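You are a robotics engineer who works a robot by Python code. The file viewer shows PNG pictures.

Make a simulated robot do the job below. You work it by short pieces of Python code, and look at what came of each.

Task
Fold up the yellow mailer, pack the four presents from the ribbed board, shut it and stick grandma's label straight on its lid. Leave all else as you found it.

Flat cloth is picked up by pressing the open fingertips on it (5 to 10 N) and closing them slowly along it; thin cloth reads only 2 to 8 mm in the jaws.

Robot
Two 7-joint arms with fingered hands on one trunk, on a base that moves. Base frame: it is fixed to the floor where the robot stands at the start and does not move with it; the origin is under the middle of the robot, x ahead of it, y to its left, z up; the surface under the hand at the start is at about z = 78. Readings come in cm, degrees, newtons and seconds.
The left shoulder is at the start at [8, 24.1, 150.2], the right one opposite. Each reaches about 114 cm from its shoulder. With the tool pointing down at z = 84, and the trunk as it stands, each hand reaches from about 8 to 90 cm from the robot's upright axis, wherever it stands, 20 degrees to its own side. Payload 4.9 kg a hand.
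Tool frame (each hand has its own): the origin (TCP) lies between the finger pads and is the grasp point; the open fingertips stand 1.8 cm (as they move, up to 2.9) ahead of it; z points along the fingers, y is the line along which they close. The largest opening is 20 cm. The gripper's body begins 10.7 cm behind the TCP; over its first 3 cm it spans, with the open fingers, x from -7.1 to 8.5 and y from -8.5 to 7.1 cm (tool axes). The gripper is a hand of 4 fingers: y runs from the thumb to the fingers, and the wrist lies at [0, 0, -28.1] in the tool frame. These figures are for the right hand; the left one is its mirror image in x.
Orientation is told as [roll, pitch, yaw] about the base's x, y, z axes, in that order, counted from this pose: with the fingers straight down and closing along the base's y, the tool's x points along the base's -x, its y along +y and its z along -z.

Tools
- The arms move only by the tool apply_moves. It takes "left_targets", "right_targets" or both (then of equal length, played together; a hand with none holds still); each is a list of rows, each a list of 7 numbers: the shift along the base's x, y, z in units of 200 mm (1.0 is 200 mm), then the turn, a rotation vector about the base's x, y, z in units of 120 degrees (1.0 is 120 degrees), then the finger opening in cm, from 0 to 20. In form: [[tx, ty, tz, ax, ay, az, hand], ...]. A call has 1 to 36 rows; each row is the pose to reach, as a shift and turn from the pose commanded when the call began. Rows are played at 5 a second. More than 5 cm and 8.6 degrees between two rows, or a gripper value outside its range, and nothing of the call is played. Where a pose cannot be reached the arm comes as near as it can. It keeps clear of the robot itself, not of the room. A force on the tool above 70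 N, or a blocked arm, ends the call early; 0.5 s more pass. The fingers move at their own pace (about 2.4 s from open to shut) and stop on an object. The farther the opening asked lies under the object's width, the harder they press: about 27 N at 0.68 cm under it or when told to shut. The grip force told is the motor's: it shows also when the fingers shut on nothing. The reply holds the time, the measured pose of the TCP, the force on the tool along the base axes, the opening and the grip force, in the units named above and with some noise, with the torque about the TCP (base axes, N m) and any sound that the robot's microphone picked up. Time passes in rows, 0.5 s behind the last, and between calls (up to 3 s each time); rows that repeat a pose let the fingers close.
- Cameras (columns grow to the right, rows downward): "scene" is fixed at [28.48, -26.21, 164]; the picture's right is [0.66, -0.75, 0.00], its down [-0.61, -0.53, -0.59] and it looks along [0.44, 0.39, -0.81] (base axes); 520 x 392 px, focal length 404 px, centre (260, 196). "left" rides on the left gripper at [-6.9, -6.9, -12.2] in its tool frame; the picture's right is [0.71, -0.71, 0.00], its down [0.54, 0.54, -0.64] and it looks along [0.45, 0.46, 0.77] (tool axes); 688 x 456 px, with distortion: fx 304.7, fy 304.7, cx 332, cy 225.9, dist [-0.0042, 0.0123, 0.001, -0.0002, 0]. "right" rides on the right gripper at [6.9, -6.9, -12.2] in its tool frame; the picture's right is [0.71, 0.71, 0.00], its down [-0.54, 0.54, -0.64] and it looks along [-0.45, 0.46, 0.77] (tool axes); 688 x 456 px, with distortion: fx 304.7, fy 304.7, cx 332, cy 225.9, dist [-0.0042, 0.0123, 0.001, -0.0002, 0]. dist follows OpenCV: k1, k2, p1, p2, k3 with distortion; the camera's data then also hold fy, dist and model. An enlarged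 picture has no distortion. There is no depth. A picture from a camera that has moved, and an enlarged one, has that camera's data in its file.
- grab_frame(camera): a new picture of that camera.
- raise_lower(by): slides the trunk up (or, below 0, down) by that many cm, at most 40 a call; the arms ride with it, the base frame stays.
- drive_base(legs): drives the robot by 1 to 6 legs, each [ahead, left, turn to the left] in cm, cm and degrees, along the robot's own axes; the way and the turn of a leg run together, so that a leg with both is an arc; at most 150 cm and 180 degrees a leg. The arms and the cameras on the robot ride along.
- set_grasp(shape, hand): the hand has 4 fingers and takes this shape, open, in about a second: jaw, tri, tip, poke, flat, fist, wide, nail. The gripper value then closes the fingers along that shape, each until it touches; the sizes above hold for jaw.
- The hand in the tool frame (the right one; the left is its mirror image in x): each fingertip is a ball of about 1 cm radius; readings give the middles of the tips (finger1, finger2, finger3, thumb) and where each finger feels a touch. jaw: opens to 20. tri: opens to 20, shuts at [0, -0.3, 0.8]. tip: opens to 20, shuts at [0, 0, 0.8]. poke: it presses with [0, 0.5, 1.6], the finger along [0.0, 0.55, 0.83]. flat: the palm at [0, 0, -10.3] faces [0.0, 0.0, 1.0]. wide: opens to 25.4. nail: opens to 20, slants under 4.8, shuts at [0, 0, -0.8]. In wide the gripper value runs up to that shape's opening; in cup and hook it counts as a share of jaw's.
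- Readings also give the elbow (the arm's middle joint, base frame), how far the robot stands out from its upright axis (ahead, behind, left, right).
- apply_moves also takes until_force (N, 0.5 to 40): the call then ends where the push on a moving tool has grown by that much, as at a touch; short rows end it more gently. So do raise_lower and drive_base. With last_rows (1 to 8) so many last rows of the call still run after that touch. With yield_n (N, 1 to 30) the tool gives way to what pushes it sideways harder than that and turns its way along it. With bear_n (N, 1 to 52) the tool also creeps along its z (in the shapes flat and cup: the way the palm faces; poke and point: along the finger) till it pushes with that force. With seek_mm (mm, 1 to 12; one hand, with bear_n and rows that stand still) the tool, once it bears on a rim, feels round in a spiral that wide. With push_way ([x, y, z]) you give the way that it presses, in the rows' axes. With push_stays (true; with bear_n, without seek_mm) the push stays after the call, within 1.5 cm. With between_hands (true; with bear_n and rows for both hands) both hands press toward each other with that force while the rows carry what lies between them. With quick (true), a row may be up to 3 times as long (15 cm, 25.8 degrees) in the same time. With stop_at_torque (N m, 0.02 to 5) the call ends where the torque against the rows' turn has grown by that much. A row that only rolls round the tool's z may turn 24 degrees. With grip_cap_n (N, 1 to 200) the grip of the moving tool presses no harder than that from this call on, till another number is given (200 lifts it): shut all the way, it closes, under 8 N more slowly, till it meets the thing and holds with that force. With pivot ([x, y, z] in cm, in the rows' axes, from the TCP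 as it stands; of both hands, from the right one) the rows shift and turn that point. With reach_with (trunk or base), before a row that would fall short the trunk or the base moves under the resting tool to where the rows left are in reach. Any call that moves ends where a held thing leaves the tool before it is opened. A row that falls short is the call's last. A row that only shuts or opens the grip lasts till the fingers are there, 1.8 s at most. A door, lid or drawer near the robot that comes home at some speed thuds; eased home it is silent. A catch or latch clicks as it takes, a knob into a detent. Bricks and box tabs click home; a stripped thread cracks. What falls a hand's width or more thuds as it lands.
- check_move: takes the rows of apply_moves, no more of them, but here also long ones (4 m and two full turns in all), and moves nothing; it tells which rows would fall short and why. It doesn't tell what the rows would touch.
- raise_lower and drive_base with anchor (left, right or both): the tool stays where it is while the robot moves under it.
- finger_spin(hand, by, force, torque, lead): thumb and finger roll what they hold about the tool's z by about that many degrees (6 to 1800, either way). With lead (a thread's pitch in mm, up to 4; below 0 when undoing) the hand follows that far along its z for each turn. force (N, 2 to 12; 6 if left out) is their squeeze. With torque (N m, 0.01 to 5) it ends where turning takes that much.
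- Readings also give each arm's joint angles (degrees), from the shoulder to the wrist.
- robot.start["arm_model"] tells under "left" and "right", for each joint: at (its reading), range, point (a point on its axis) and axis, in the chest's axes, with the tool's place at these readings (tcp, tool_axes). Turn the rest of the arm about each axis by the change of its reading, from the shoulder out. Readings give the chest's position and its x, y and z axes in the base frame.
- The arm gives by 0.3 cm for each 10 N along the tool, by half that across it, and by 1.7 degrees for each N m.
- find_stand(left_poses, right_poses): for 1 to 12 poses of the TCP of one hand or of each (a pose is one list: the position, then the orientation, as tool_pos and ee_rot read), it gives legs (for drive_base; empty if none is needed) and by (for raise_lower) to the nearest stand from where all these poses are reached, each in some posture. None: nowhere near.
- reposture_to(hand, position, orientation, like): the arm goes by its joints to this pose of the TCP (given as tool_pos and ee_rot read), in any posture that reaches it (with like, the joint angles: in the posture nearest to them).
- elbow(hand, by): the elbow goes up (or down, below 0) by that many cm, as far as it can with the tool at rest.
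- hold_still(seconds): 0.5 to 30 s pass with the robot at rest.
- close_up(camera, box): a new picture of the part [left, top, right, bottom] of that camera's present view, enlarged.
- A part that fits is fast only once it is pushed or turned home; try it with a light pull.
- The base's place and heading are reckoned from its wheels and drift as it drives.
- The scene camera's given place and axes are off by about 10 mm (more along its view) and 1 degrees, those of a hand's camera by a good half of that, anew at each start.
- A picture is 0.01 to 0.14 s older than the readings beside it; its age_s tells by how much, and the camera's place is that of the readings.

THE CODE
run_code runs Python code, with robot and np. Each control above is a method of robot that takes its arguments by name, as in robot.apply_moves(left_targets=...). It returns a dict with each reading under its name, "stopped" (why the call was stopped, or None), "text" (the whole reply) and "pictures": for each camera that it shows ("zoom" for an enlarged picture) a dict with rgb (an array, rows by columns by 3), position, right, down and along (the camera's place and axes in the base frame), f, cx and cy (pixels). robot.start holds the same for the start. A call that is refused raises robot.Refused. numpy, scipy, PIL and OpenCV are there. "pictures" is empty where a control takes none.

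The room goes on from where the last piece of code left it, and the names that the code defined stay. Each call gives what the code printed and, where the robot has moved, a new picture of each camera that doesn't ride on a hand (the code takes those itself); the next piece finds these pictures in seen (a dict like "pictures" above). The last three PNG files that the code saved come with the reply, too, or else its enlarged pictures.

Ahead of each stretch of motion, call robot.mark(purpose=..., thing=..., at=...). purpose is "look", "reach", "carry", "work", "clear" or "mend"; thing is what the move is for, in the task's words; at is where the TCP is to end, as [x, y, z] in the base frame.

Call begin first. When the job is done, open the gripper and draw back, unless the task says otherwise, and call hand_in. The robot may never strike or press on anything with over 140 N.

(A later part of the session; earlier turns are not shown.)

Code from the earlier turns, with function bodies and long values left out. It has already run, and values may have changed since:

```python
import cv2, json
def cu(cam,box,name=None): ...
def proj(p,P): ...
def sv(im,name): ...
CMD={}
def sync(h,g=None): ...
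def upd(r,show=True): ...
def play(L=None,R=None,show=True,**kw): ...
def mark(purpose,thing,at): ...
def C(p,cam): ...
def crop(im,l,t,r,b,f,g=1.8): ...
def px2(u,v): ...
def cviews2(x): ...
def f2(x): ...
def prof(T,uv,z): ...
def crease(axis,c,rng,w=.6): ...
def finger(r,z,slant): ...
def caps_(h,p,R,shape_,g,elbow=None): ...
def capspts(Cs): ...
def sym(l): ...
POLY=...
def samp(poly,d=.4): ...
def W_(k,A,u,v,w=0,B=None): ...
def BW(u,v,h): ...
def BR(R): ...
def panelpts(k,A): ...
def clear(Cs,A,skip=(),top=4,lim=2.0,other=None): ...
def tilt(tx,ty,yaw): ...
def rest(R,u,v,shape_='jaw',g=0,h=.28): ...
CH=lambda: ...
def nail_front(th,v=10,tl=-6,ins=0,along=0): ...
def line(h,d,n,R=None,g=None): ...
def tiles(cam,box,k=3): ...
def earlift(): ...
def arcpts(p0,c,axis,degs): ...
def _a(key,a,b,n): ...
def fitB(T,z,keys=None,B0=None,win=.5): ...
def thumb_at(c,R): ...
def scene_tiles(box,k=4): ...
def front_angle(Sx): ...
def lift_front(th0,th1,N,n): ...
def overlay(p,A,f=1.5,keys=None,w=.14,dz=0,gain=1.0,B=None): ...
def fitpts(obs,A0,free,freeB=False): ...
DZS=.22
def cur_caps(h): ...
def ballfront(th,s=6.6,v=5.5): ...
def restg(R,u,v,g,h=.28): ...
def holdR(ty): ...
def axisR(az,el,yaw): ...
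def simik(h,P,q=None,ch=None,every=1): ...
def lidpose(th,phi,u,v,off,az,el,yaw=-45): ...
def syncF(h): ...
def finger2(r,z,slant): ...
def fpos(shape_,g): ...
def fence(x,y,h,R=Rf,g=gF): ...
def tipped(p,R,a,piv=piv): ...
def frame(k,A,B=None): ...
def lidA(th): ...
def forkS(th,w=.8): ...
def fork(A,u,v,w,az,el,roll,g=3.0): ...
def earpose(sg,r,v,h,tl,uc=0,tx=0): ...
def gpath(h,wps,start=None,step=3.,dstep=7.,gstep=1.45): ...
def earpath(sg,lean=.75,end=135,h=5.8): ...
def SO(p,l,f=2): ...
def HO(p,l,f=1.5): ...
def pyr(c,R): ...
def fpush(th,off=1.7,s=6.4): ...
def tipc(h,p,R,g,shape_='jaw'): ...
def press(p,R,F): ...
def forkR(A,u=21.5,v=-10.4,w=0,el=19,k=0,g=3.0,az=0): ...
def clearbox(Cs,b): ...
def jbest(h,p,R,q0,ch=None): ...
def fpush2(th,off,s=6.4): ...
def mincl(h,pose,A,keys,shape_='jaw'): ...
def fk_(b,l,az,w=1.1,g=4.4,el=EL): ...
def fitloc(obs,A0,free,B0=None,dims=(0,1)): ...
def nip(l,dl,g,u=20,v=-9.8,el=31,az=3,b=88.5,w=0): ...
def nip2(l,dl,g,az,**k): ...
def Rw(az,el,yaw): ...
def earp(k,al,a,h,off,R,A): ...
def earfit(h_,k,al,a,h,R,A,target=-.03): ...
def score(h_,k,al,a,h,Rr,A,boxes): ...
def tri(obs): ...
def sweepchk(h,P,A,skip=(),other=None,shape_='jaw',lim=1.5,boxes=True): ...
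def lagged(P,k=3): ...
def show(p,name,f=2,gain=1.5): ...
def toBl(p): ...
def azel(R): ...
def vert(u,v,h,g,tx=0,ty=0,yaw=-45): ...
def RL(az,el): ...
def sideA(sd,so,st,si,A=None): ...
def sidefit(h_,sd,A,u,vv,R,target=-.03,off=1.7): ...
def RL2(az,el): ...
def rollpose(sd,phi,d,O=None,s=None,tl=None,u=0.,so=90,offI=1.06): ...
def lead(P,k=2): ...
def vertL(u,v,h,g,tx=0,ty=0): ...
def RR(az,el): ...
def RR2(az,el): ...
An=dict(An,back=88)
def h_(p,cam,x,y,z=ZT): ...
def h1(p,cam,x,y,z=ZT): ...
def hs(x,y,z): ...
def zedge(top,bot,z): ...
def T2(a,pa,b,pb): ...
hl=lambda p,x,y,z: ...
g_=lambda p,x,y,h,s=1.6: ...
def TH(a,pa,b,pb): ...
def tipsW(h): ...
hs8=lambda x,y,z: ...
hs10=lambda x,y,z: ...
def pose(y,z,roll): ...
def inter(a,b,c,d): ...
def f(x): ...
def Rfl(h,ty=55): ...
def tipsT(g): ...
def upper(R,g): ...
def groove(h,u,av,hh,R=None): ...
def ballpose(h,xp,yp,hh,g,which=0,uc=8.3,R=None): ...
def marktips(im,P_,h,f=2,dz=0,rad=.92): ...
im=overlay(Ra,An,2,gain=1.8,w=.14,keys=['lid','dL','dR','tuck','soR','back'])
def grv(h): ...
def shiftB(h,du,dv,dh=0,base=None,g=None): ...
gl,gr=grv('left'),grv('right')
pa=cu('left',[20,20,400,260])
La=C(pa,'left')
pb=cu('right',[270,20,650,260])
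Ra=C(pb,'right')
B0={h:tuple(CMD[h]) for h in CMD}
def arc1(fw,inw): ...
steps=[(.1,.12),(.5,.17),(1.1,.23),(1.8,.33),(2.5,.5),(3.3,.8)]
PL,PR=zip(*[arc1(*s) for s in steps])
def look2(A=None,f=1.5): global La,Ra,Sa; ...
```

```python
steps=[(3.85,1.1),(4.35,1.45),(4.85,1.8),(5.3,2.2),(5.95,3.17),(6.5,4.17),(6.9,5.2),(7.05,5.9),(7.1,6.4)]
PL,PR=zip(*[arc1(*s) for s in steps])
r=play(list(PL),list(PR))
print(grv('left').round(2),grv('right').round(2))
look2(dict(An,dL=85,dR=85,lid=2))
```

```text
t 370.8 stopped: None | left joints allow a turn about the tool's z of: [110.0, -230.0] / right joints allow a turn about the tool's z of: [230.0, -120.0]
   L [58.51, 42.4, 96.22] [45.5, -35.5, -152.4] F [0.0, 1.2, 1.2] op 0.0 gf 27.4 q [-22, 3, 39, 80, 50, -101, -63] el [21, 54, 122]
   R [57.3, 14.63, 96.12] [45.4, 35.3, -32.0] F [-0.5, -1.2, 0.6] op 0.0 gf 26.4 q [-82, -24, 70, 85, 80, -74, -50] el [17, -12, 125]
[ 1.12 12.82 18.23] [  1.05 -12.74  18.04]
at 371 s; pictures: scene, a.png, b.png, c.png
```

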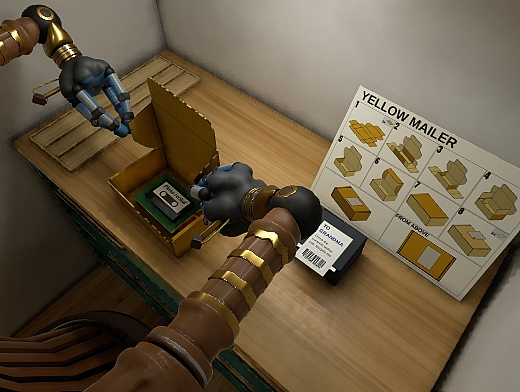

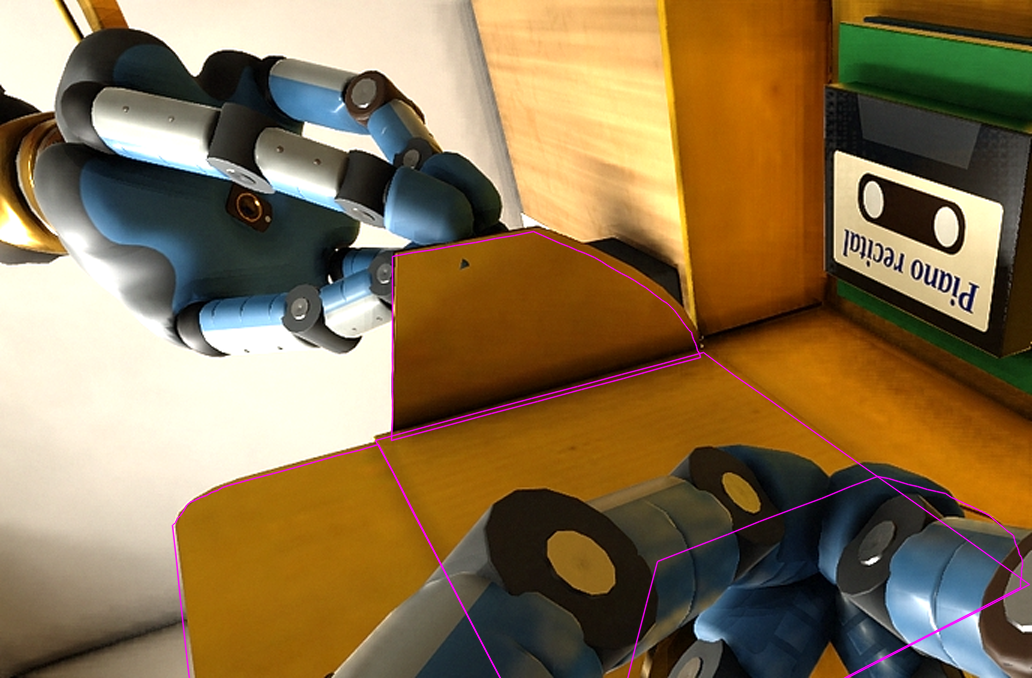

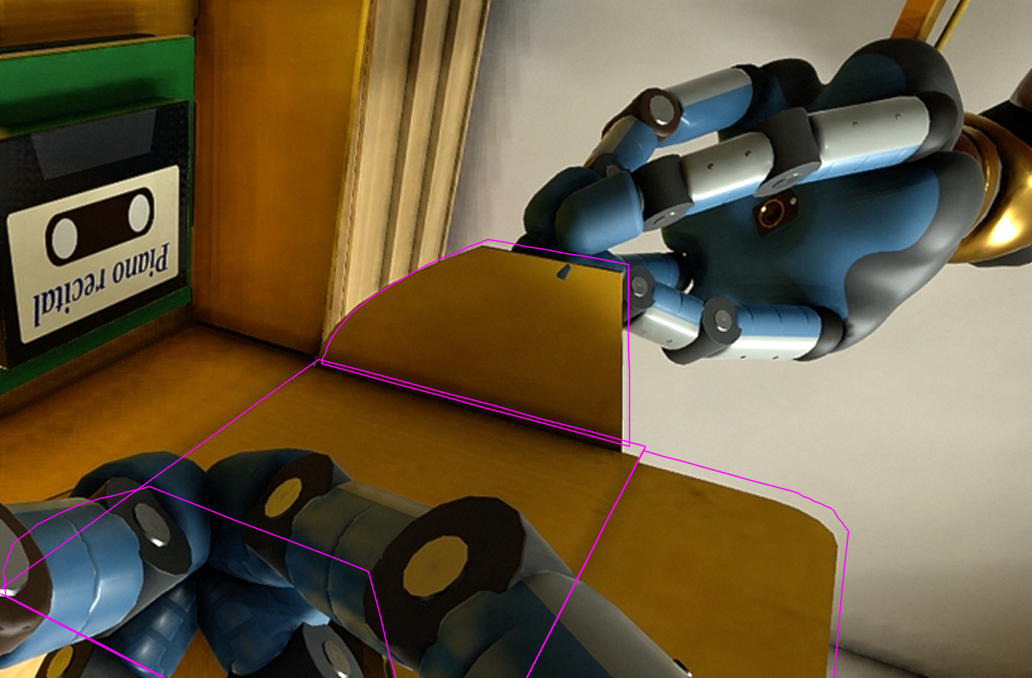

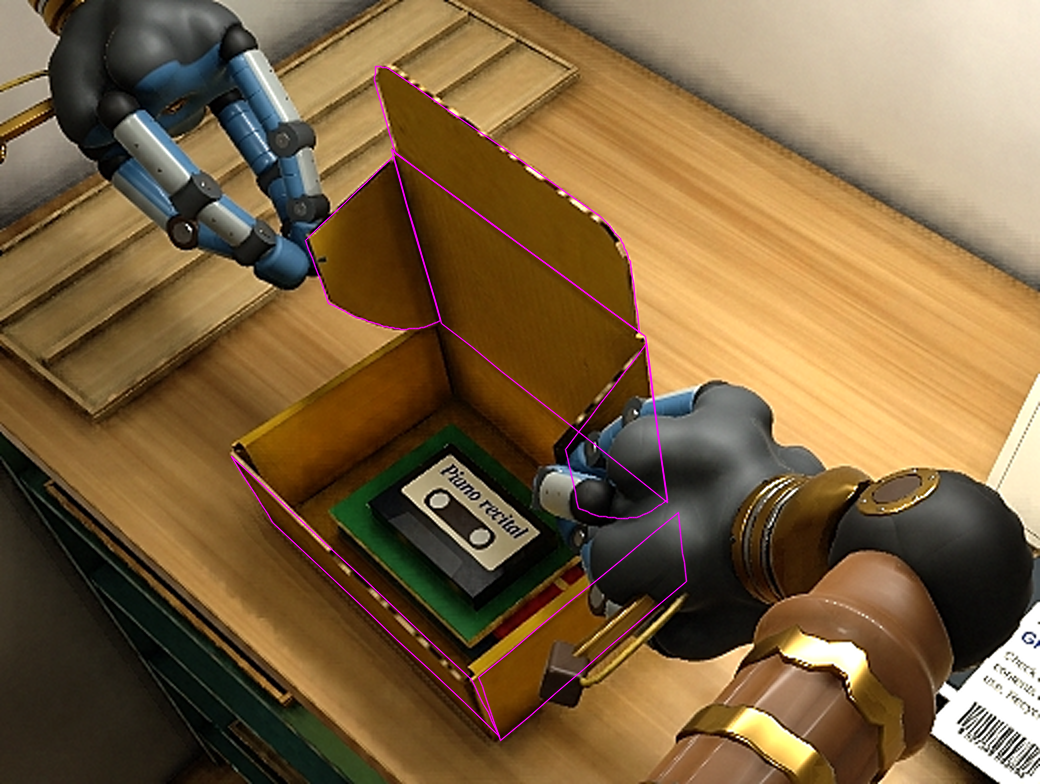

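```python
def bstep(th):
    t=np.radians(th); b=6.85-.92*np.radians(th-50); B=b*np.array([np.cos(t),np.sin(t)])+1.06*np.array([np.sin(t),-np.cos(t)]); return (B[1]+.9,7.98-B[0])
steps=[bstep(t) for t in (92,101,110,118,126,132,137)]; print(np.round(steps,2).tolist())
PL,PR=zip(*[arc1(*s) for s in steps])
r=play(list(PL),list(PR))
print(grv('left').round(2),grv('right').round(2))
look2(dict(An,dL=135,dR=135,lid=0))
```

```text
[[7.11, 7.14], [7.02, 8.09], [6.79, 9.0], [6.48, 9.75], [6.08, 10.43], [5.72, 10.89], [5.39, 11.25]]
t 372.6 stopped: None | left joints allow a turn about the tool's z of: [110.0, -230.0] / right joints allow a turn about the tool's z of: [220.0, -120.0]
   L [60.04, 37.72, 95.95] [45.6, -35.6, -152.4] F [-0.6, 1.1, -0.7] op 0.0 gf 26.9 q [-25, 3, 36, 80, 52, -96, -59] el [21, 53, 122]
   R [59.16, 19.4, 95.99] [45.4, 35.3, -32.0] F [-1.2, -1.2, -0.6] op 0.0 gf 27.1 q [-88, -21, 74, 84, 77, -72, -47] el [19, -10, 124]
[ 2.84  8.2  17.96] [ 2.72 -7.9  17.91]
at 373 s; pictures: scene, a.png, b.png, c.png
```

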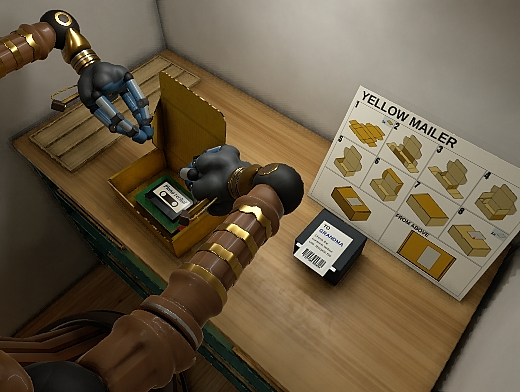

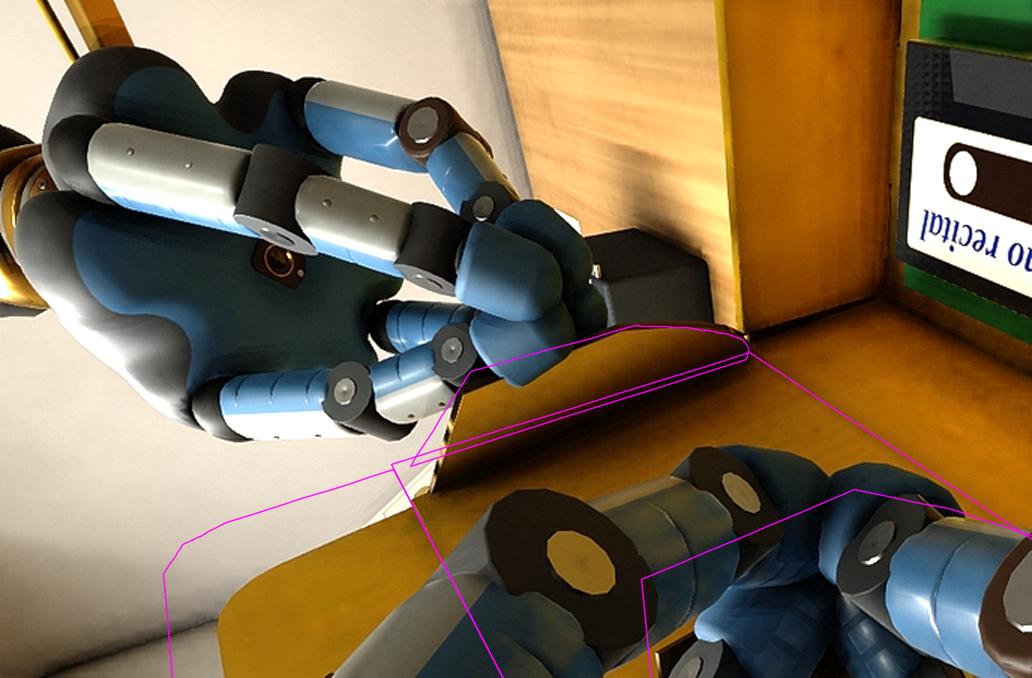

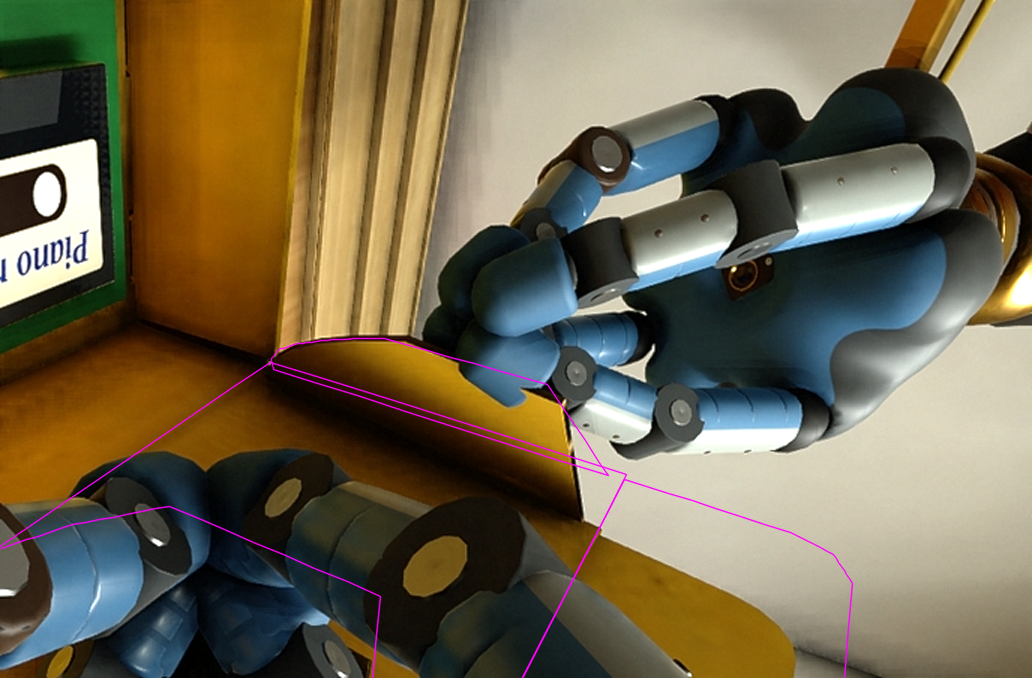

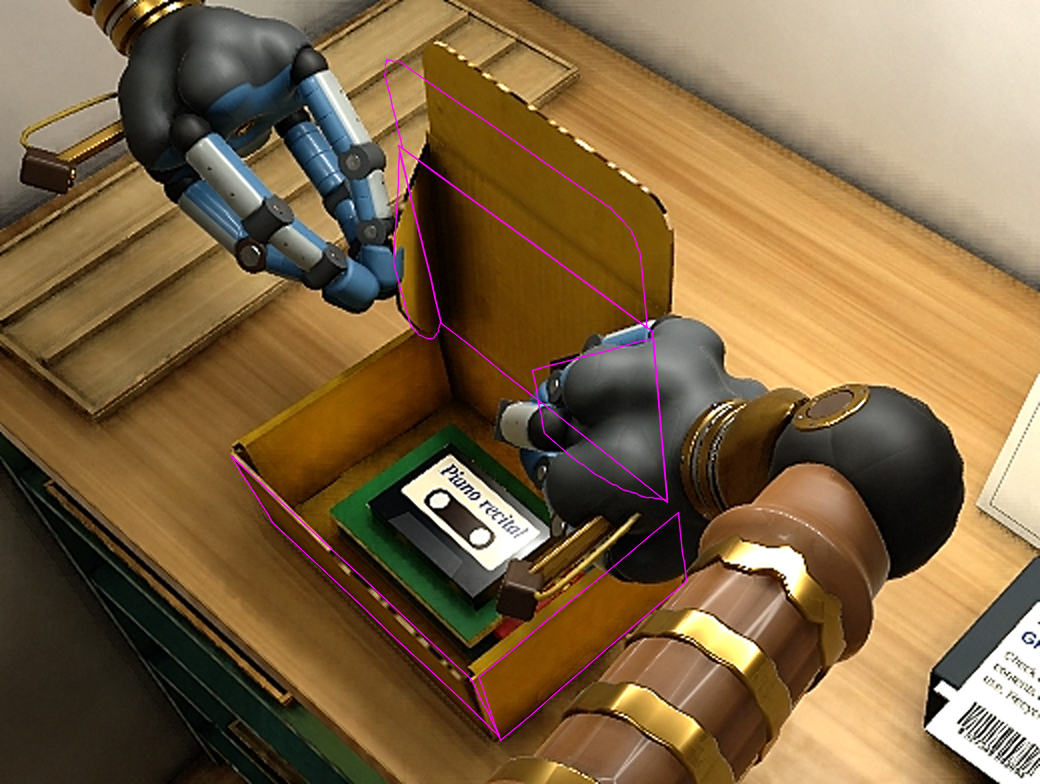

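```python
f=1.5
obs=[(La,(459/f,393/f),'dR',(28.1,-18.1,0),0),(La,(432/f,491/f),'lid',(30.55,-11.2,0.1),0),(La,(655/f,322/f),'dR',(22.6,-18.1,0),0),
     (Ra,(565/f,400/f),'dL',(28.1,18.1,0),0),(Ra,(583/f,519/f),'lid',(30.55,11.2,0.1),0),
     (Sa,(428/2,141/2),'lid',(31.11,11.2,0),DZS),(Sa,(440/2,41/2),'tuck',(38.38,8.8,0),DZS)]
A1=fitpts(obs,dict(An,dL=130,dR=130,lid=-8),['lid','dL','dR'])
look2(A1)
```

```text
{'front': 86.5, 'back': 88.2, 'lid': np.float64(-6.8), 'efR': 92, 'dR': np.float64(130.9), 'dL': np.float64(126.6), 'ebR': 90, 'ebL': 90, 'efL': 90, 'soL': 90, 'stL': 88, 'siL': 92, 'soR': 90, 'stR': 88, 'siR': 92} [] res 1.3
at 373 s; pictures: a.png, b.png, c.png
```

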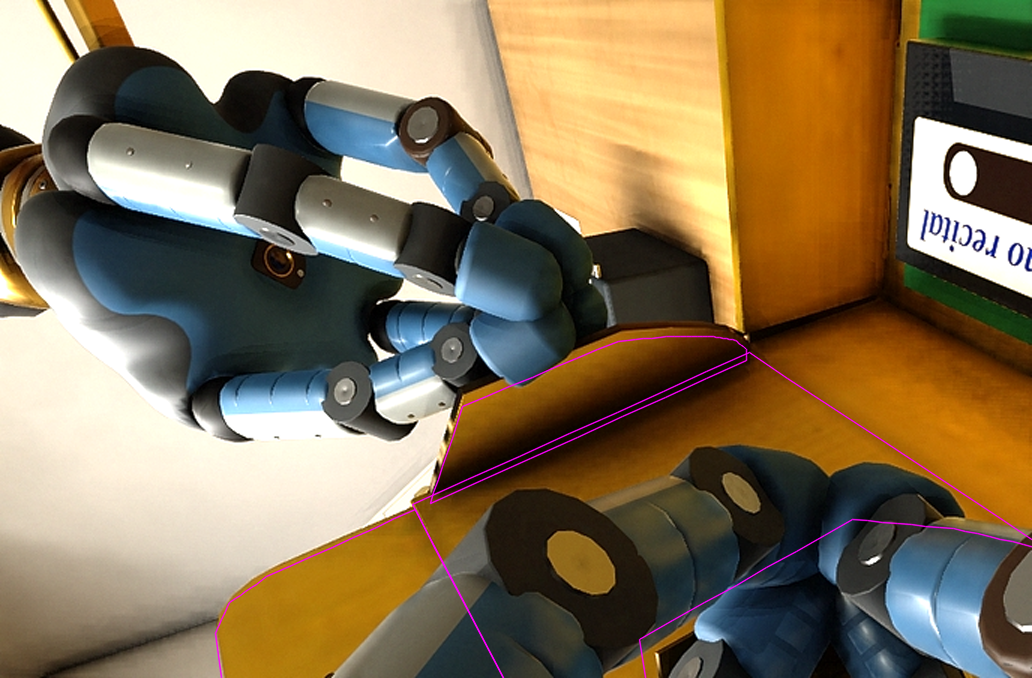

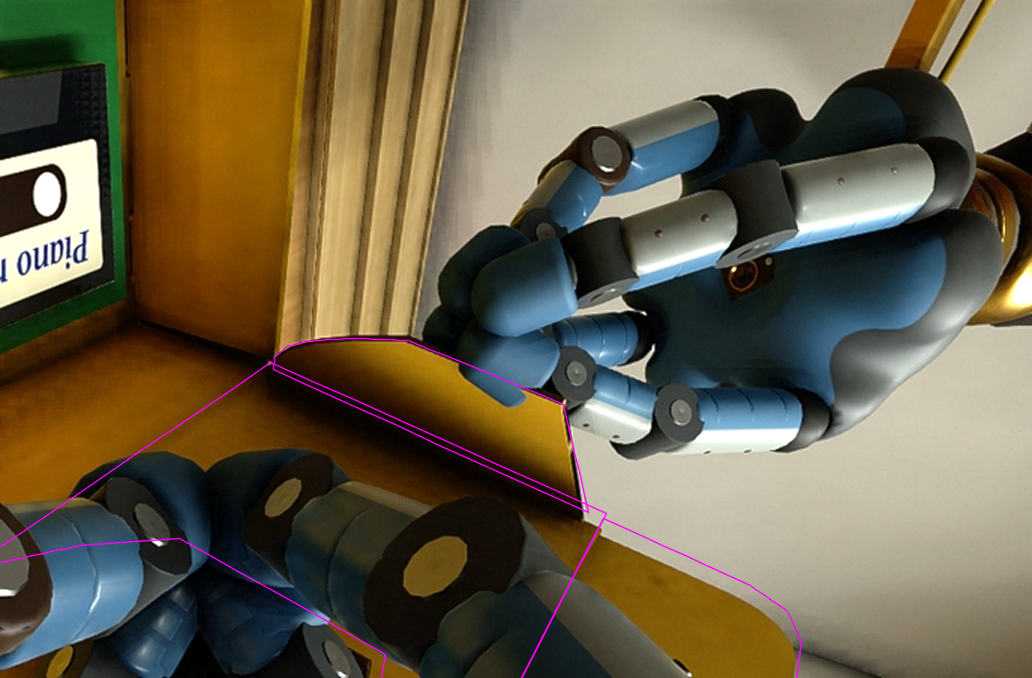

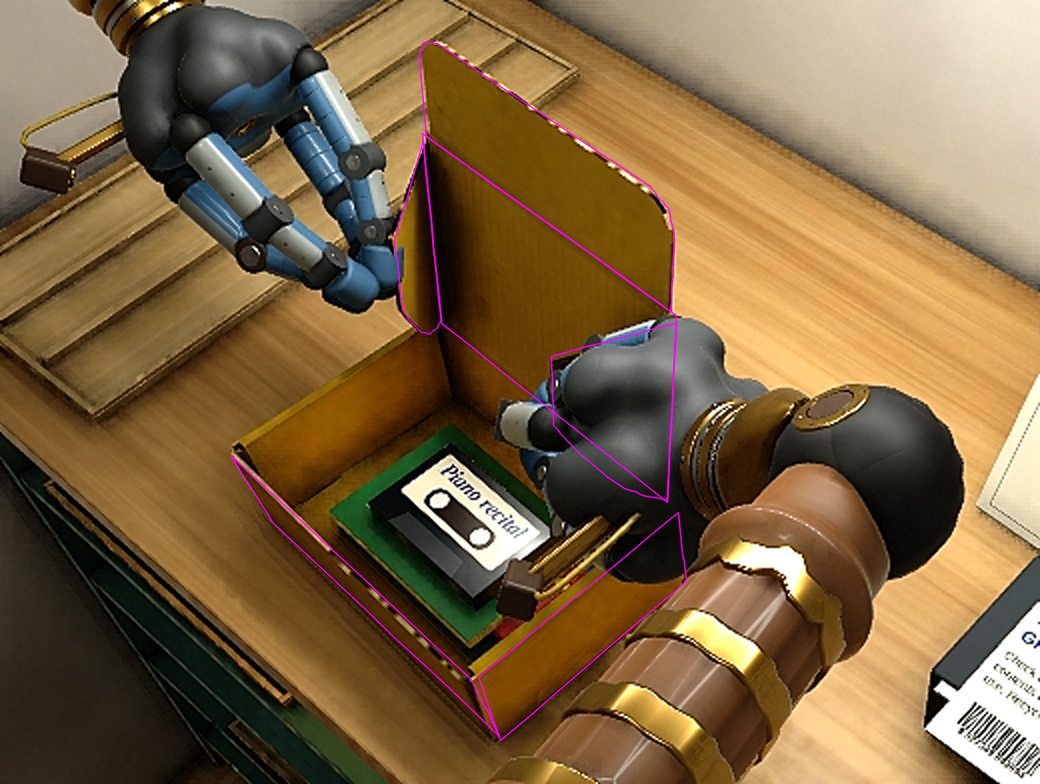

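```python
r=robot.hold_still(seconds=2); upd(r)
steps=[(5.9,10.6),(6.5,9.6),(6.8,8.3),(6.9,7.0),(6.8,5.8),(6.6,4.9)]
PL,PR=zip(*[arc1(*s) for s in steps])
mark('clear','yellow mailer dust flaps',PL[-1][0])
r=play(list(PL),list(PR))
print(grv('left').round(2),grv('right').round(2))
look2(dict(An,dL=90,dR=90,lid=0))
```

```text
t 374.6 stopped: None | left_mean force: [-0.22, 1.36, 0.04] / right_mean force: [-0.61, -1.41, 0.24]
   L [60.01, 37.72, 95.96] [45.5, -35.4, -152.5] F [0.6, 1.2, 0.0] op 0.0 gf 27.2 q [-25, 3, 36, 80, 52, -96, -59] el [21, 53, 122]
   R [59.14, 19.4, 95.99] [45.4, 35.2, -31.9] F [-0.7, -1.0, 0.2] op 0.0 gf 26.3 q [-88, -21, 74, 84, 77, -72, -47] el [19, -10, 124]
t 376.3 stopped: None | left joints allow a turn about the tool's z of: [100.0, -240.0] / right joints allow a turn about the tool's z of: [250.0, -120.0]
   L [59.16, 44.03, 95.95] [45.5, -35.4, -152.5] F [-0.3, -0.9, 0.4] op 0.0 gf 26.9 q [-20, 4, 40, 79, 49, -103, -65] el [22, 53, 122]
   R [57.78, 13.27, 95.98] [45.4, 35.3, -32.0] F [-0.1, 0.1, -0.3] op 0.0 gf 27.4 q [-84, -25, 73, 84, 81, -75, -50] el [17, -13, 125]
[ 1.7  14.47 17.96] [  1.59 -14.08  17.9 ]
at 376 s; pictures: scene, a.png, b.png, c.png
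```

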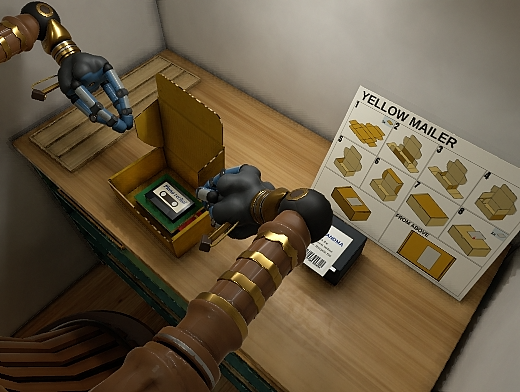

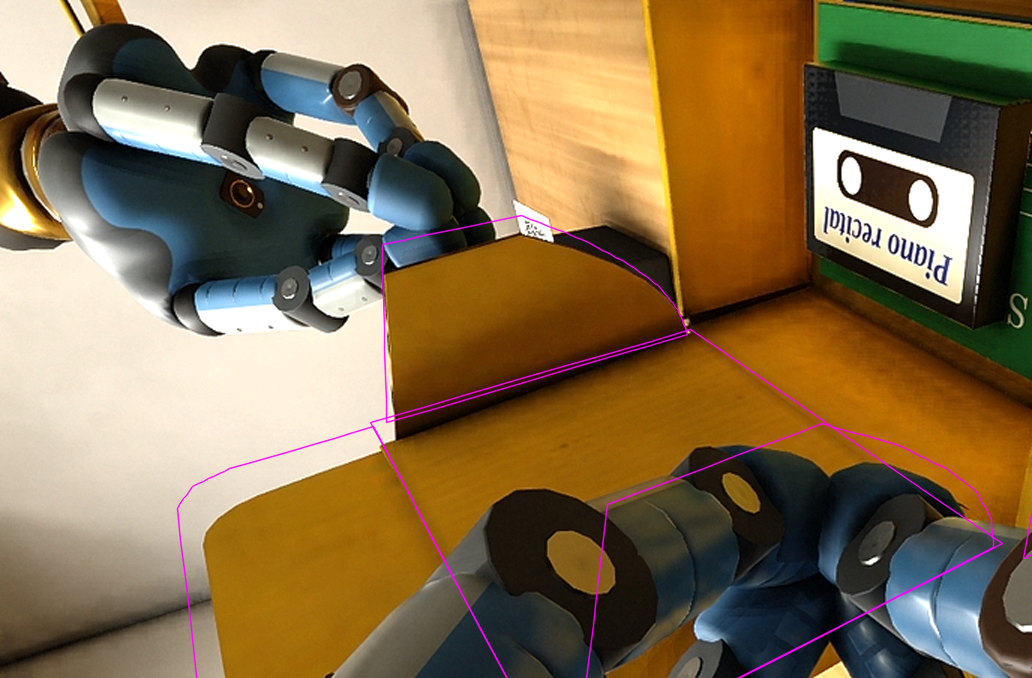

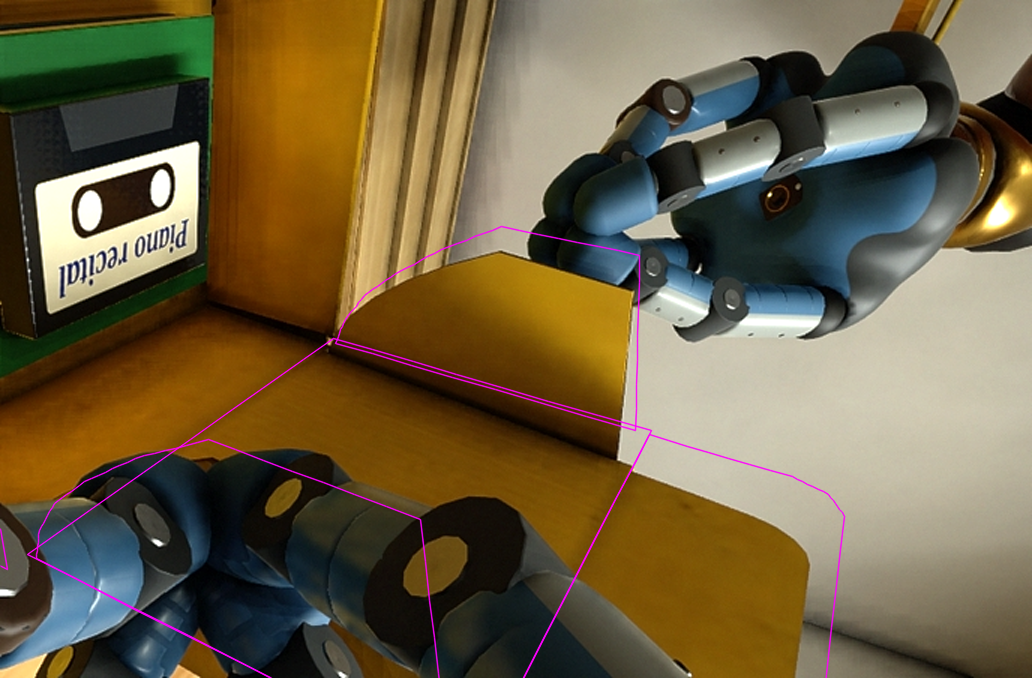

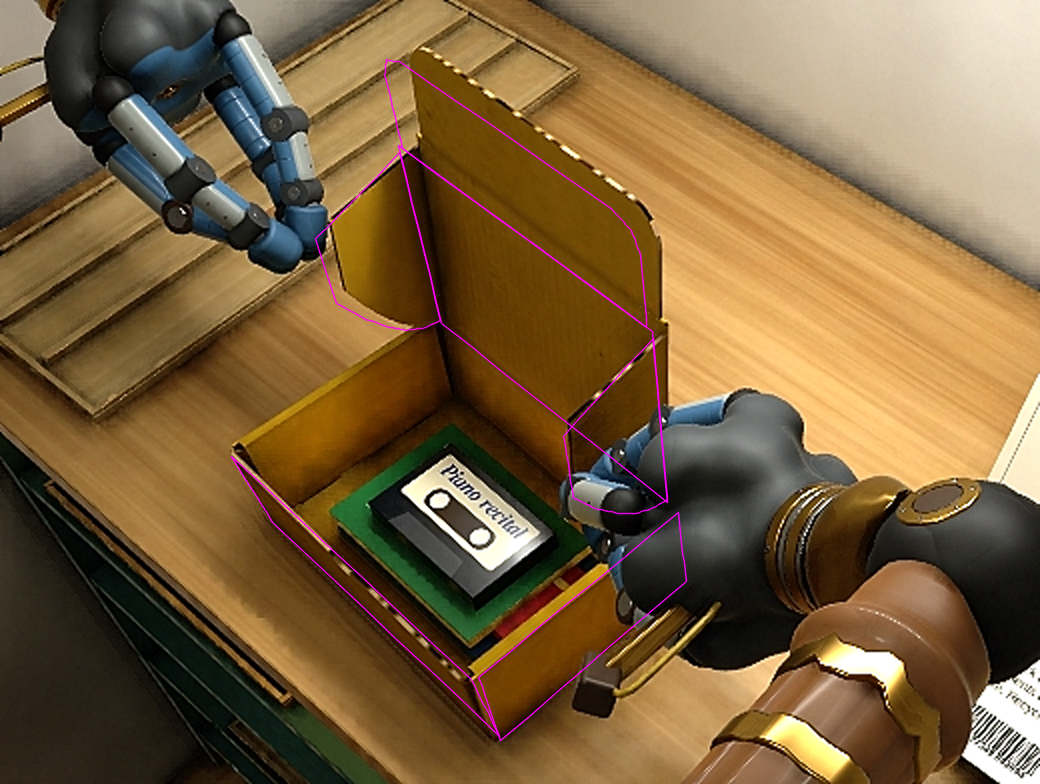

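```python
obs=[(La,(385/f,271/f),'dR',(28.1,-18.1,0),0),(La,(394/f,440/f),'lid',(30.55,-11.2,0.1),0),(La,(520/f,234/f),'dR',(22.6,-18.1,0),0),(La,(686/f,331/f),'lid',(15.9,-11.2,0.1),0),
     (Ra,(634/f,292/f),'dL',(28.1,18.1,0),0),(Ra,(618/f,459/f),'lid',(30.55,11.2,0.1),0),(Ra,(499/f,251/f),'dL',(22.6,18.1,0),0),(Ra,(329/f,349/f),'lid',(15.9,11.2,0.1),0),
     (Sa,(417/2,150/2),'lid',(30.55,11.2,0),DZS),(Sa,(424/2,46/2),'tuck',(38.38,8.8,0),DZS),(Sa,(329/2,229/2),'dL',(28.1,18.1,0),DZS),(Sa,(342/2,289/2),'dL',(22.6,18.1,0),DZS),
     (Sa,(569/2,425/2),'dR',(28.1,-18.1,0),DZS),(Sa,(667/2,322/2),'lid',(31.11,-11.2,0),DZS),(Sa,(661/2,339/2),'lid',(30.55,-11.2,0),DZS),
     (Sa,(234/2,456/2),'front',(-15.7,12.02,0),DZS),(Sa,(474/2,677/2),'front',(-15.7,-12.02,0),DZS),(Sa,(499/2,738/2),'floor',(-7.92,-12.4,-.14),DZS),(Sa,(449/2,396/2),'floor',(7.78,11.47,.14),DZS)]
A1,B1=fitpts(obs,dict(An,dL=90,dR=90,lid=-3,tuck=0),['lid','dL','dR','tuck','back','front'],freeB=True)
print(list(POLY.keys()))
```

```text
{'front': np.float64(89.8), 'back': np.float64(83.3), 'lid': np.float64(2.2), 'efR': 92, 'dR': np.float64(92.7), 'dL': np.float64(89.5), 'ebR': 90, 'ebL': 90, 'efL': 90, 'soL': 90, 'stL': 88, 'siL': 92, 'soR': 90, 'stR': 88, 'siR': 92, 'tuck': np.float64(-1.8)} [56.53 28.46 -2.93] res 0.49
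['floor', 'front', 'back', 'lid', 'tuck', 'ebL', 'efL', 'soL', 'stL', 'siL', 'dL', 'ebR', 'efR', 'soR', 'stR', 'siR', 'dR']
at 376 s; pictures: none, as the robot has not moved
```

```python
Lz=C(cu('left',[140,70,310,200]),'left'); Rz_=C(cu('right',[365,80,535,210]),'right'); Sz=C(cu('scene',[125,85,255,205]),'scene')
show(Lz,'a.png',2,2.4); show(Rz_,'b.png',2,2.4); show(Sz,'c.png',2,2.2)
```

```text
at 376 s; pictures: a.png, b.png, c.png
```

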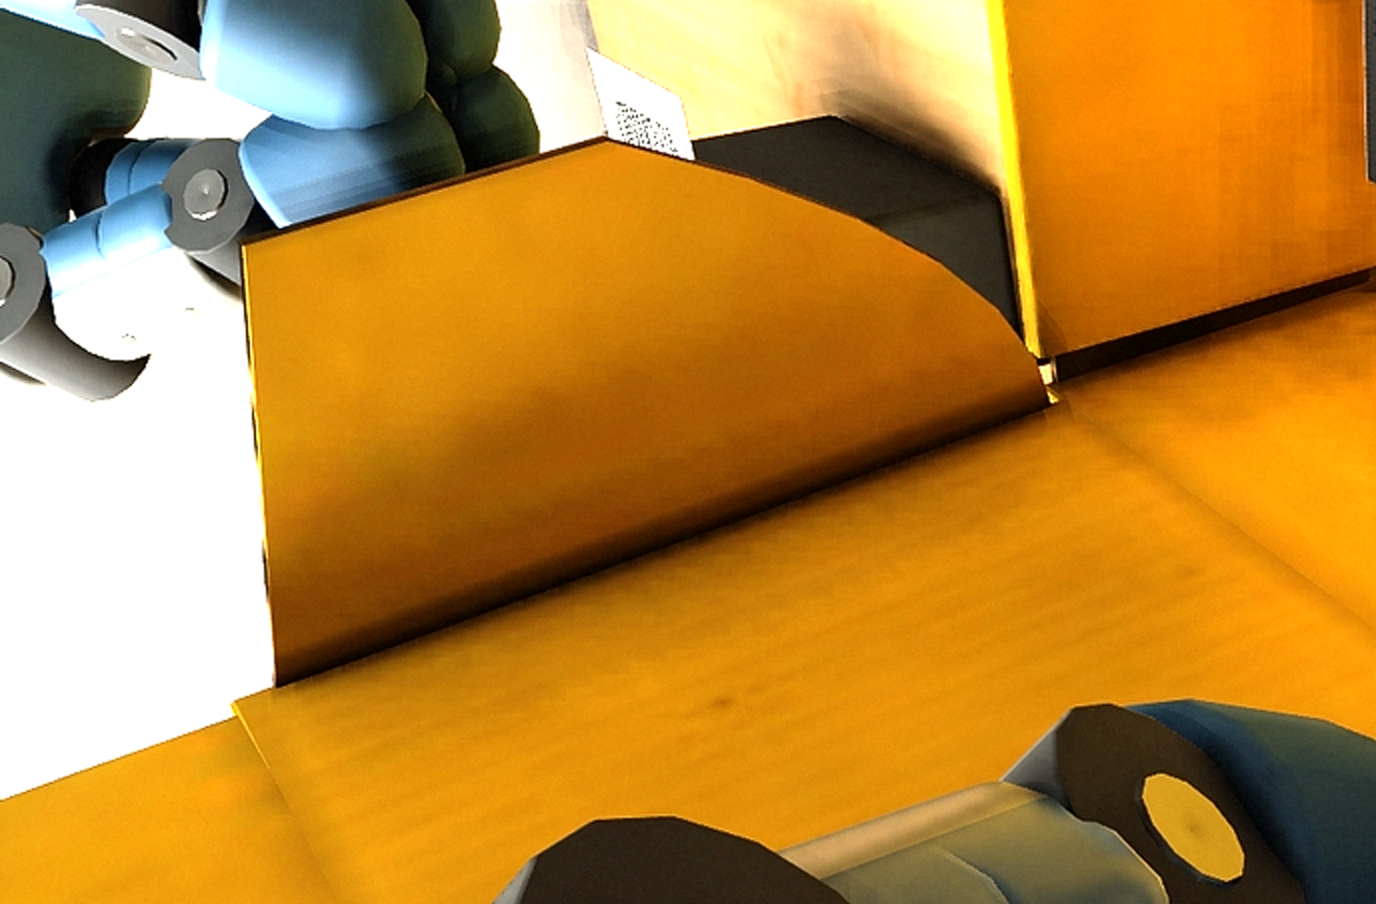

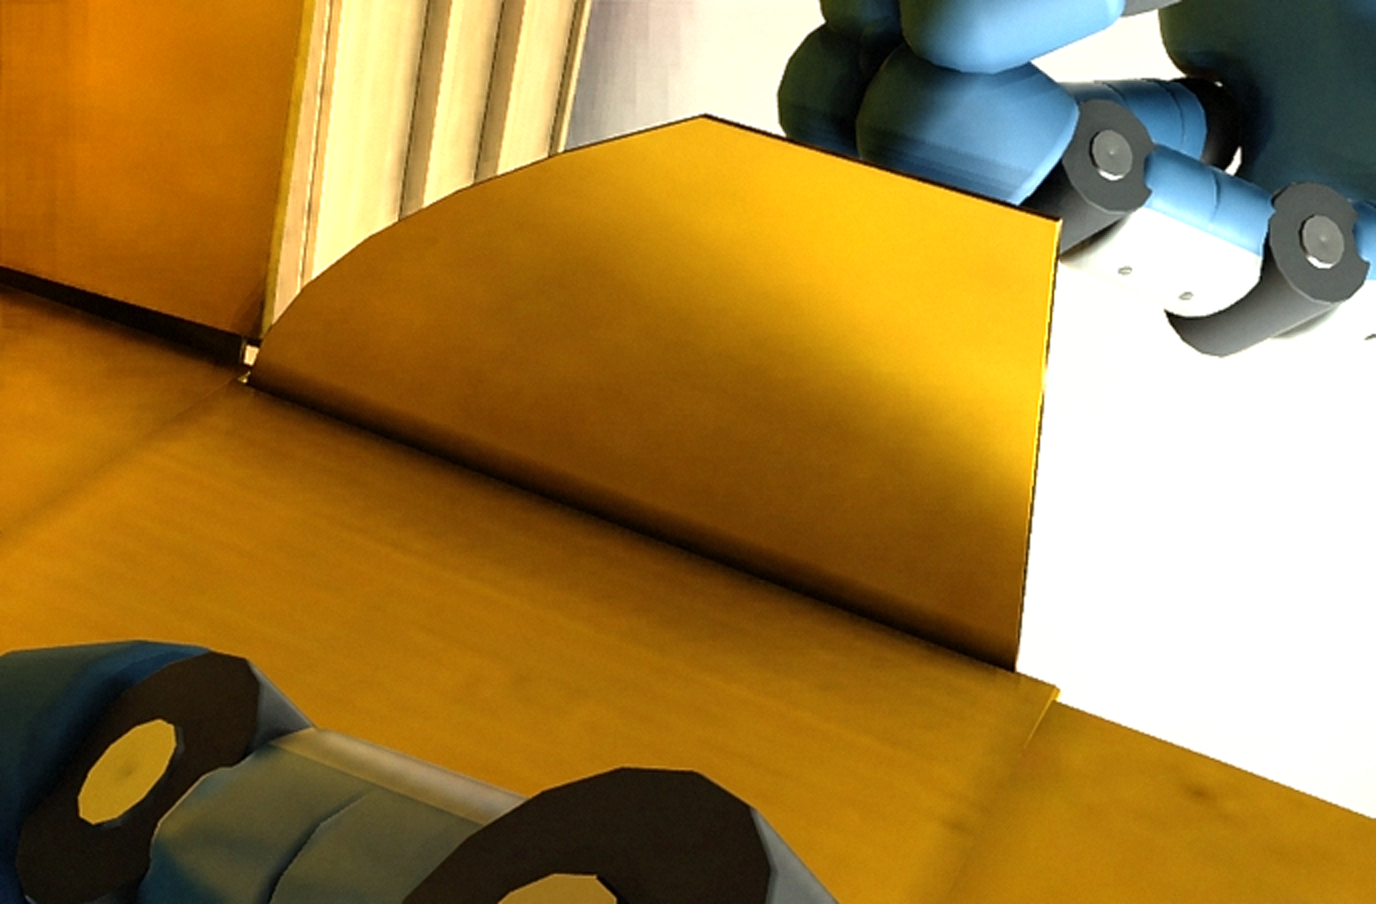

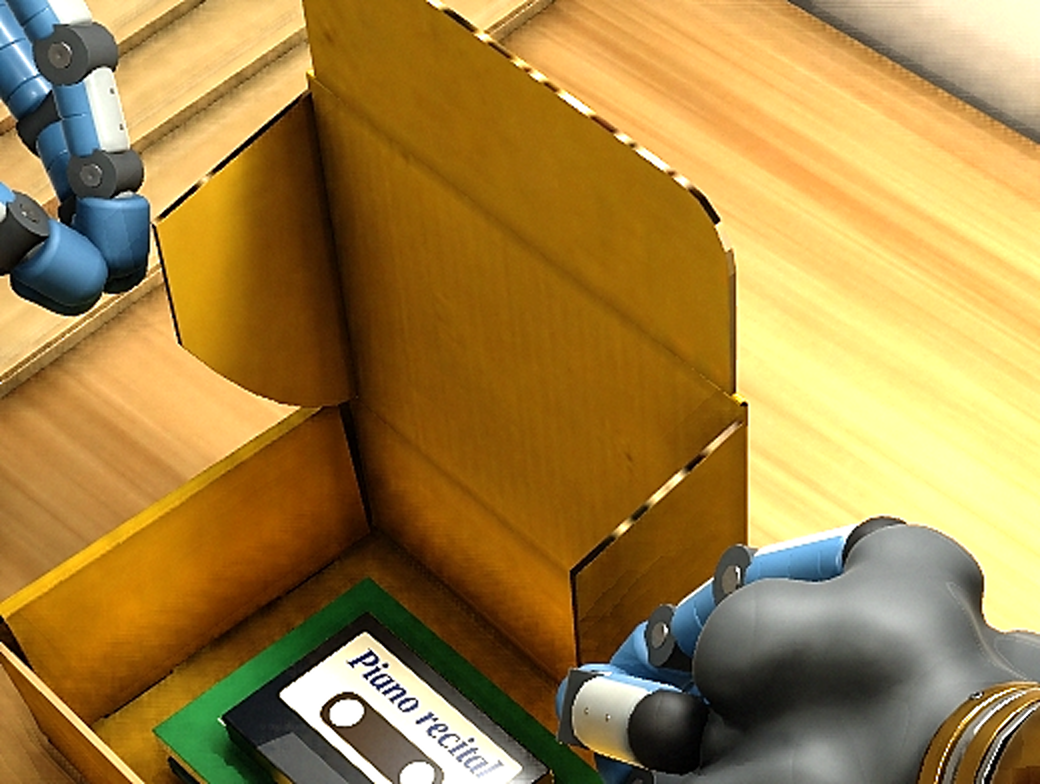

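```python
Rt=T2(Lz,(245,245),Sz,(573,572)); Rr0=T2(Lz,(276,686),Sz,(738,421)); Lt=T2(Rz_,(1055,221),Sz,(159,222)); Lr0=T2(Rz_,(1015,670),Sz,(311,92)); Lb=T2(Rz_,(704,116),Sz,(183,344))
for n,x in (('R tip',Rt),('R root',Rr0),('L tip',Lt),('L root',Lr0),('L low',Lb)): print(n,toBl(x[0]).round(2),x[1])
vv=(Lr0[0]-Rr0[0]); print('root span',np.linalg.norm(vv).round(2),'tip span',np.linalg.norm(Lt[0]-Rt[0]).round(2),'lid yaw',np.degrees(np.arctan2(-vv[0],vv[1])).round(2)); vv/=np.linalg.norm(vv)
print('L',90-np.degrees(np.arcsin((Lt[0]-Lr0[0])@vv/6.76)),'R',90-np.degrees(np.arcsin(-(Rt[0]-Rr0[0])@vv/6.76)))
print('hinge R',T2(Lz,(1050,405),Sz,(0,0))[0] if False else '')
A1=fitpts([(Lz,(276/2,686/2),'lid',(30.55,-11.06,.14),0),(Lz,(1048/2,405/2),'lid',(16.0,-11.06,.14),0),(Rz_,(1015/2,670/2),'lid',(30.55,11.06,.14),0),(Rz_,(249/2,381/2),'lid',(16.0,11.06,.14),0),(Sz,(311/2,92/2),'lid',(30.55,11.06,.14),DZS),(Sz,(355/2,397/2),'lid',(16.0,11.06,.14),DZS),(Sz,(738/2,421/2),'lid',(30.55,-11.06,.14),DZS),(Sa,(424/2,46/2),'tuck',(38.38,8.8,0),DZS)],dict(An,lid=-2,tuck=0),['lid','back','tuck'])
```

```text
R tip [  2.59 -10.78  20.79] [0.11, 0.11]
R root [  9.49 -11.21  22.57] [0.14, 0.14]
L tip [ 3.19 11.48 20.71] [0.02, 0.02]
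L root [10.03 10.94 22.55] [0.09, 0.09]
L low [ 2.59 11.51 15.16] [0.02, 0.02]
root span 22.16 tip span 22.27 lid yaw -3.7
L 86.85866427127394 R 92.17662091908615
hinge R 
{'front': 86.5, 'back': np.float64(85.4), 'lid': np.float64(-0.7), 'efR': 92, 'dR': 1, 'dL': 2, 'ebR': 90, 'ebL': 90, 'efL': 90, 'soL': 90, 'stL': 88, 'siL': 92, 'soR': 90, 'stR': 88, 'siR': 92, 'tuck': np.float64(-0.7)} [] res 0.39
at 376 s; pictures: none, as the robot has not moved
```

```python
An.update(back=85.4,lid=-.7,dL=87,dR=92,tuck=0); sync('left',0); sync('right',0)
UCR=9.35
def backball(h,xp,yp): return groove(h,UCR-yp-.7,11.2+xp,18)
pts=[(2.6,6.1),(1.9,5.45),(1.1,5.26),(.16,5.2),(-.86,4.95),(-1.65,4.6),(-2.35,4.22),(-2.95,3.85)]
PL=[backball('left',x-.1,y) for x,y in pts]; PR=[backball('right',x+.15,y) for x,y in pts]
mark('work','yellow mailer: set the dust flaps further in',PL[-1][0])
r=play(PL,PR)
print(grv('left').round(2),grv('right').round(2))
look2(dict(An,dL=135,dR=135,lid=-4))
```

```text
t 378.3 stopped: None | left joints allow a turn about the tool's z of: [110.0, -230.0] / right joints allow a turn about the tool's z of: [220.0, -120.0]
   L [61.97, 37.54, 96.2] [45.4, -35.5, -152.5] F [-0.3, 2.2, 0.9] op 0.0 gf 27.2 q [-24, 6, 36, 77, 50, -97, -60] el [23, 52, 122]
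   R [61.35, 18.72, 96.03] [45.2, 35.3, -32.0] F [-0.9, -1.7, 1.3] op 0.0 gf 26.7 q [-95, -22, 81, 81, 78, -72, -47] el [21, -10, 125]
[ 4.77  8.1  18.21] [ 4.93 -8.49 17.95]
at 378 s; pictures: scene, a.png, b.png, c.png
```

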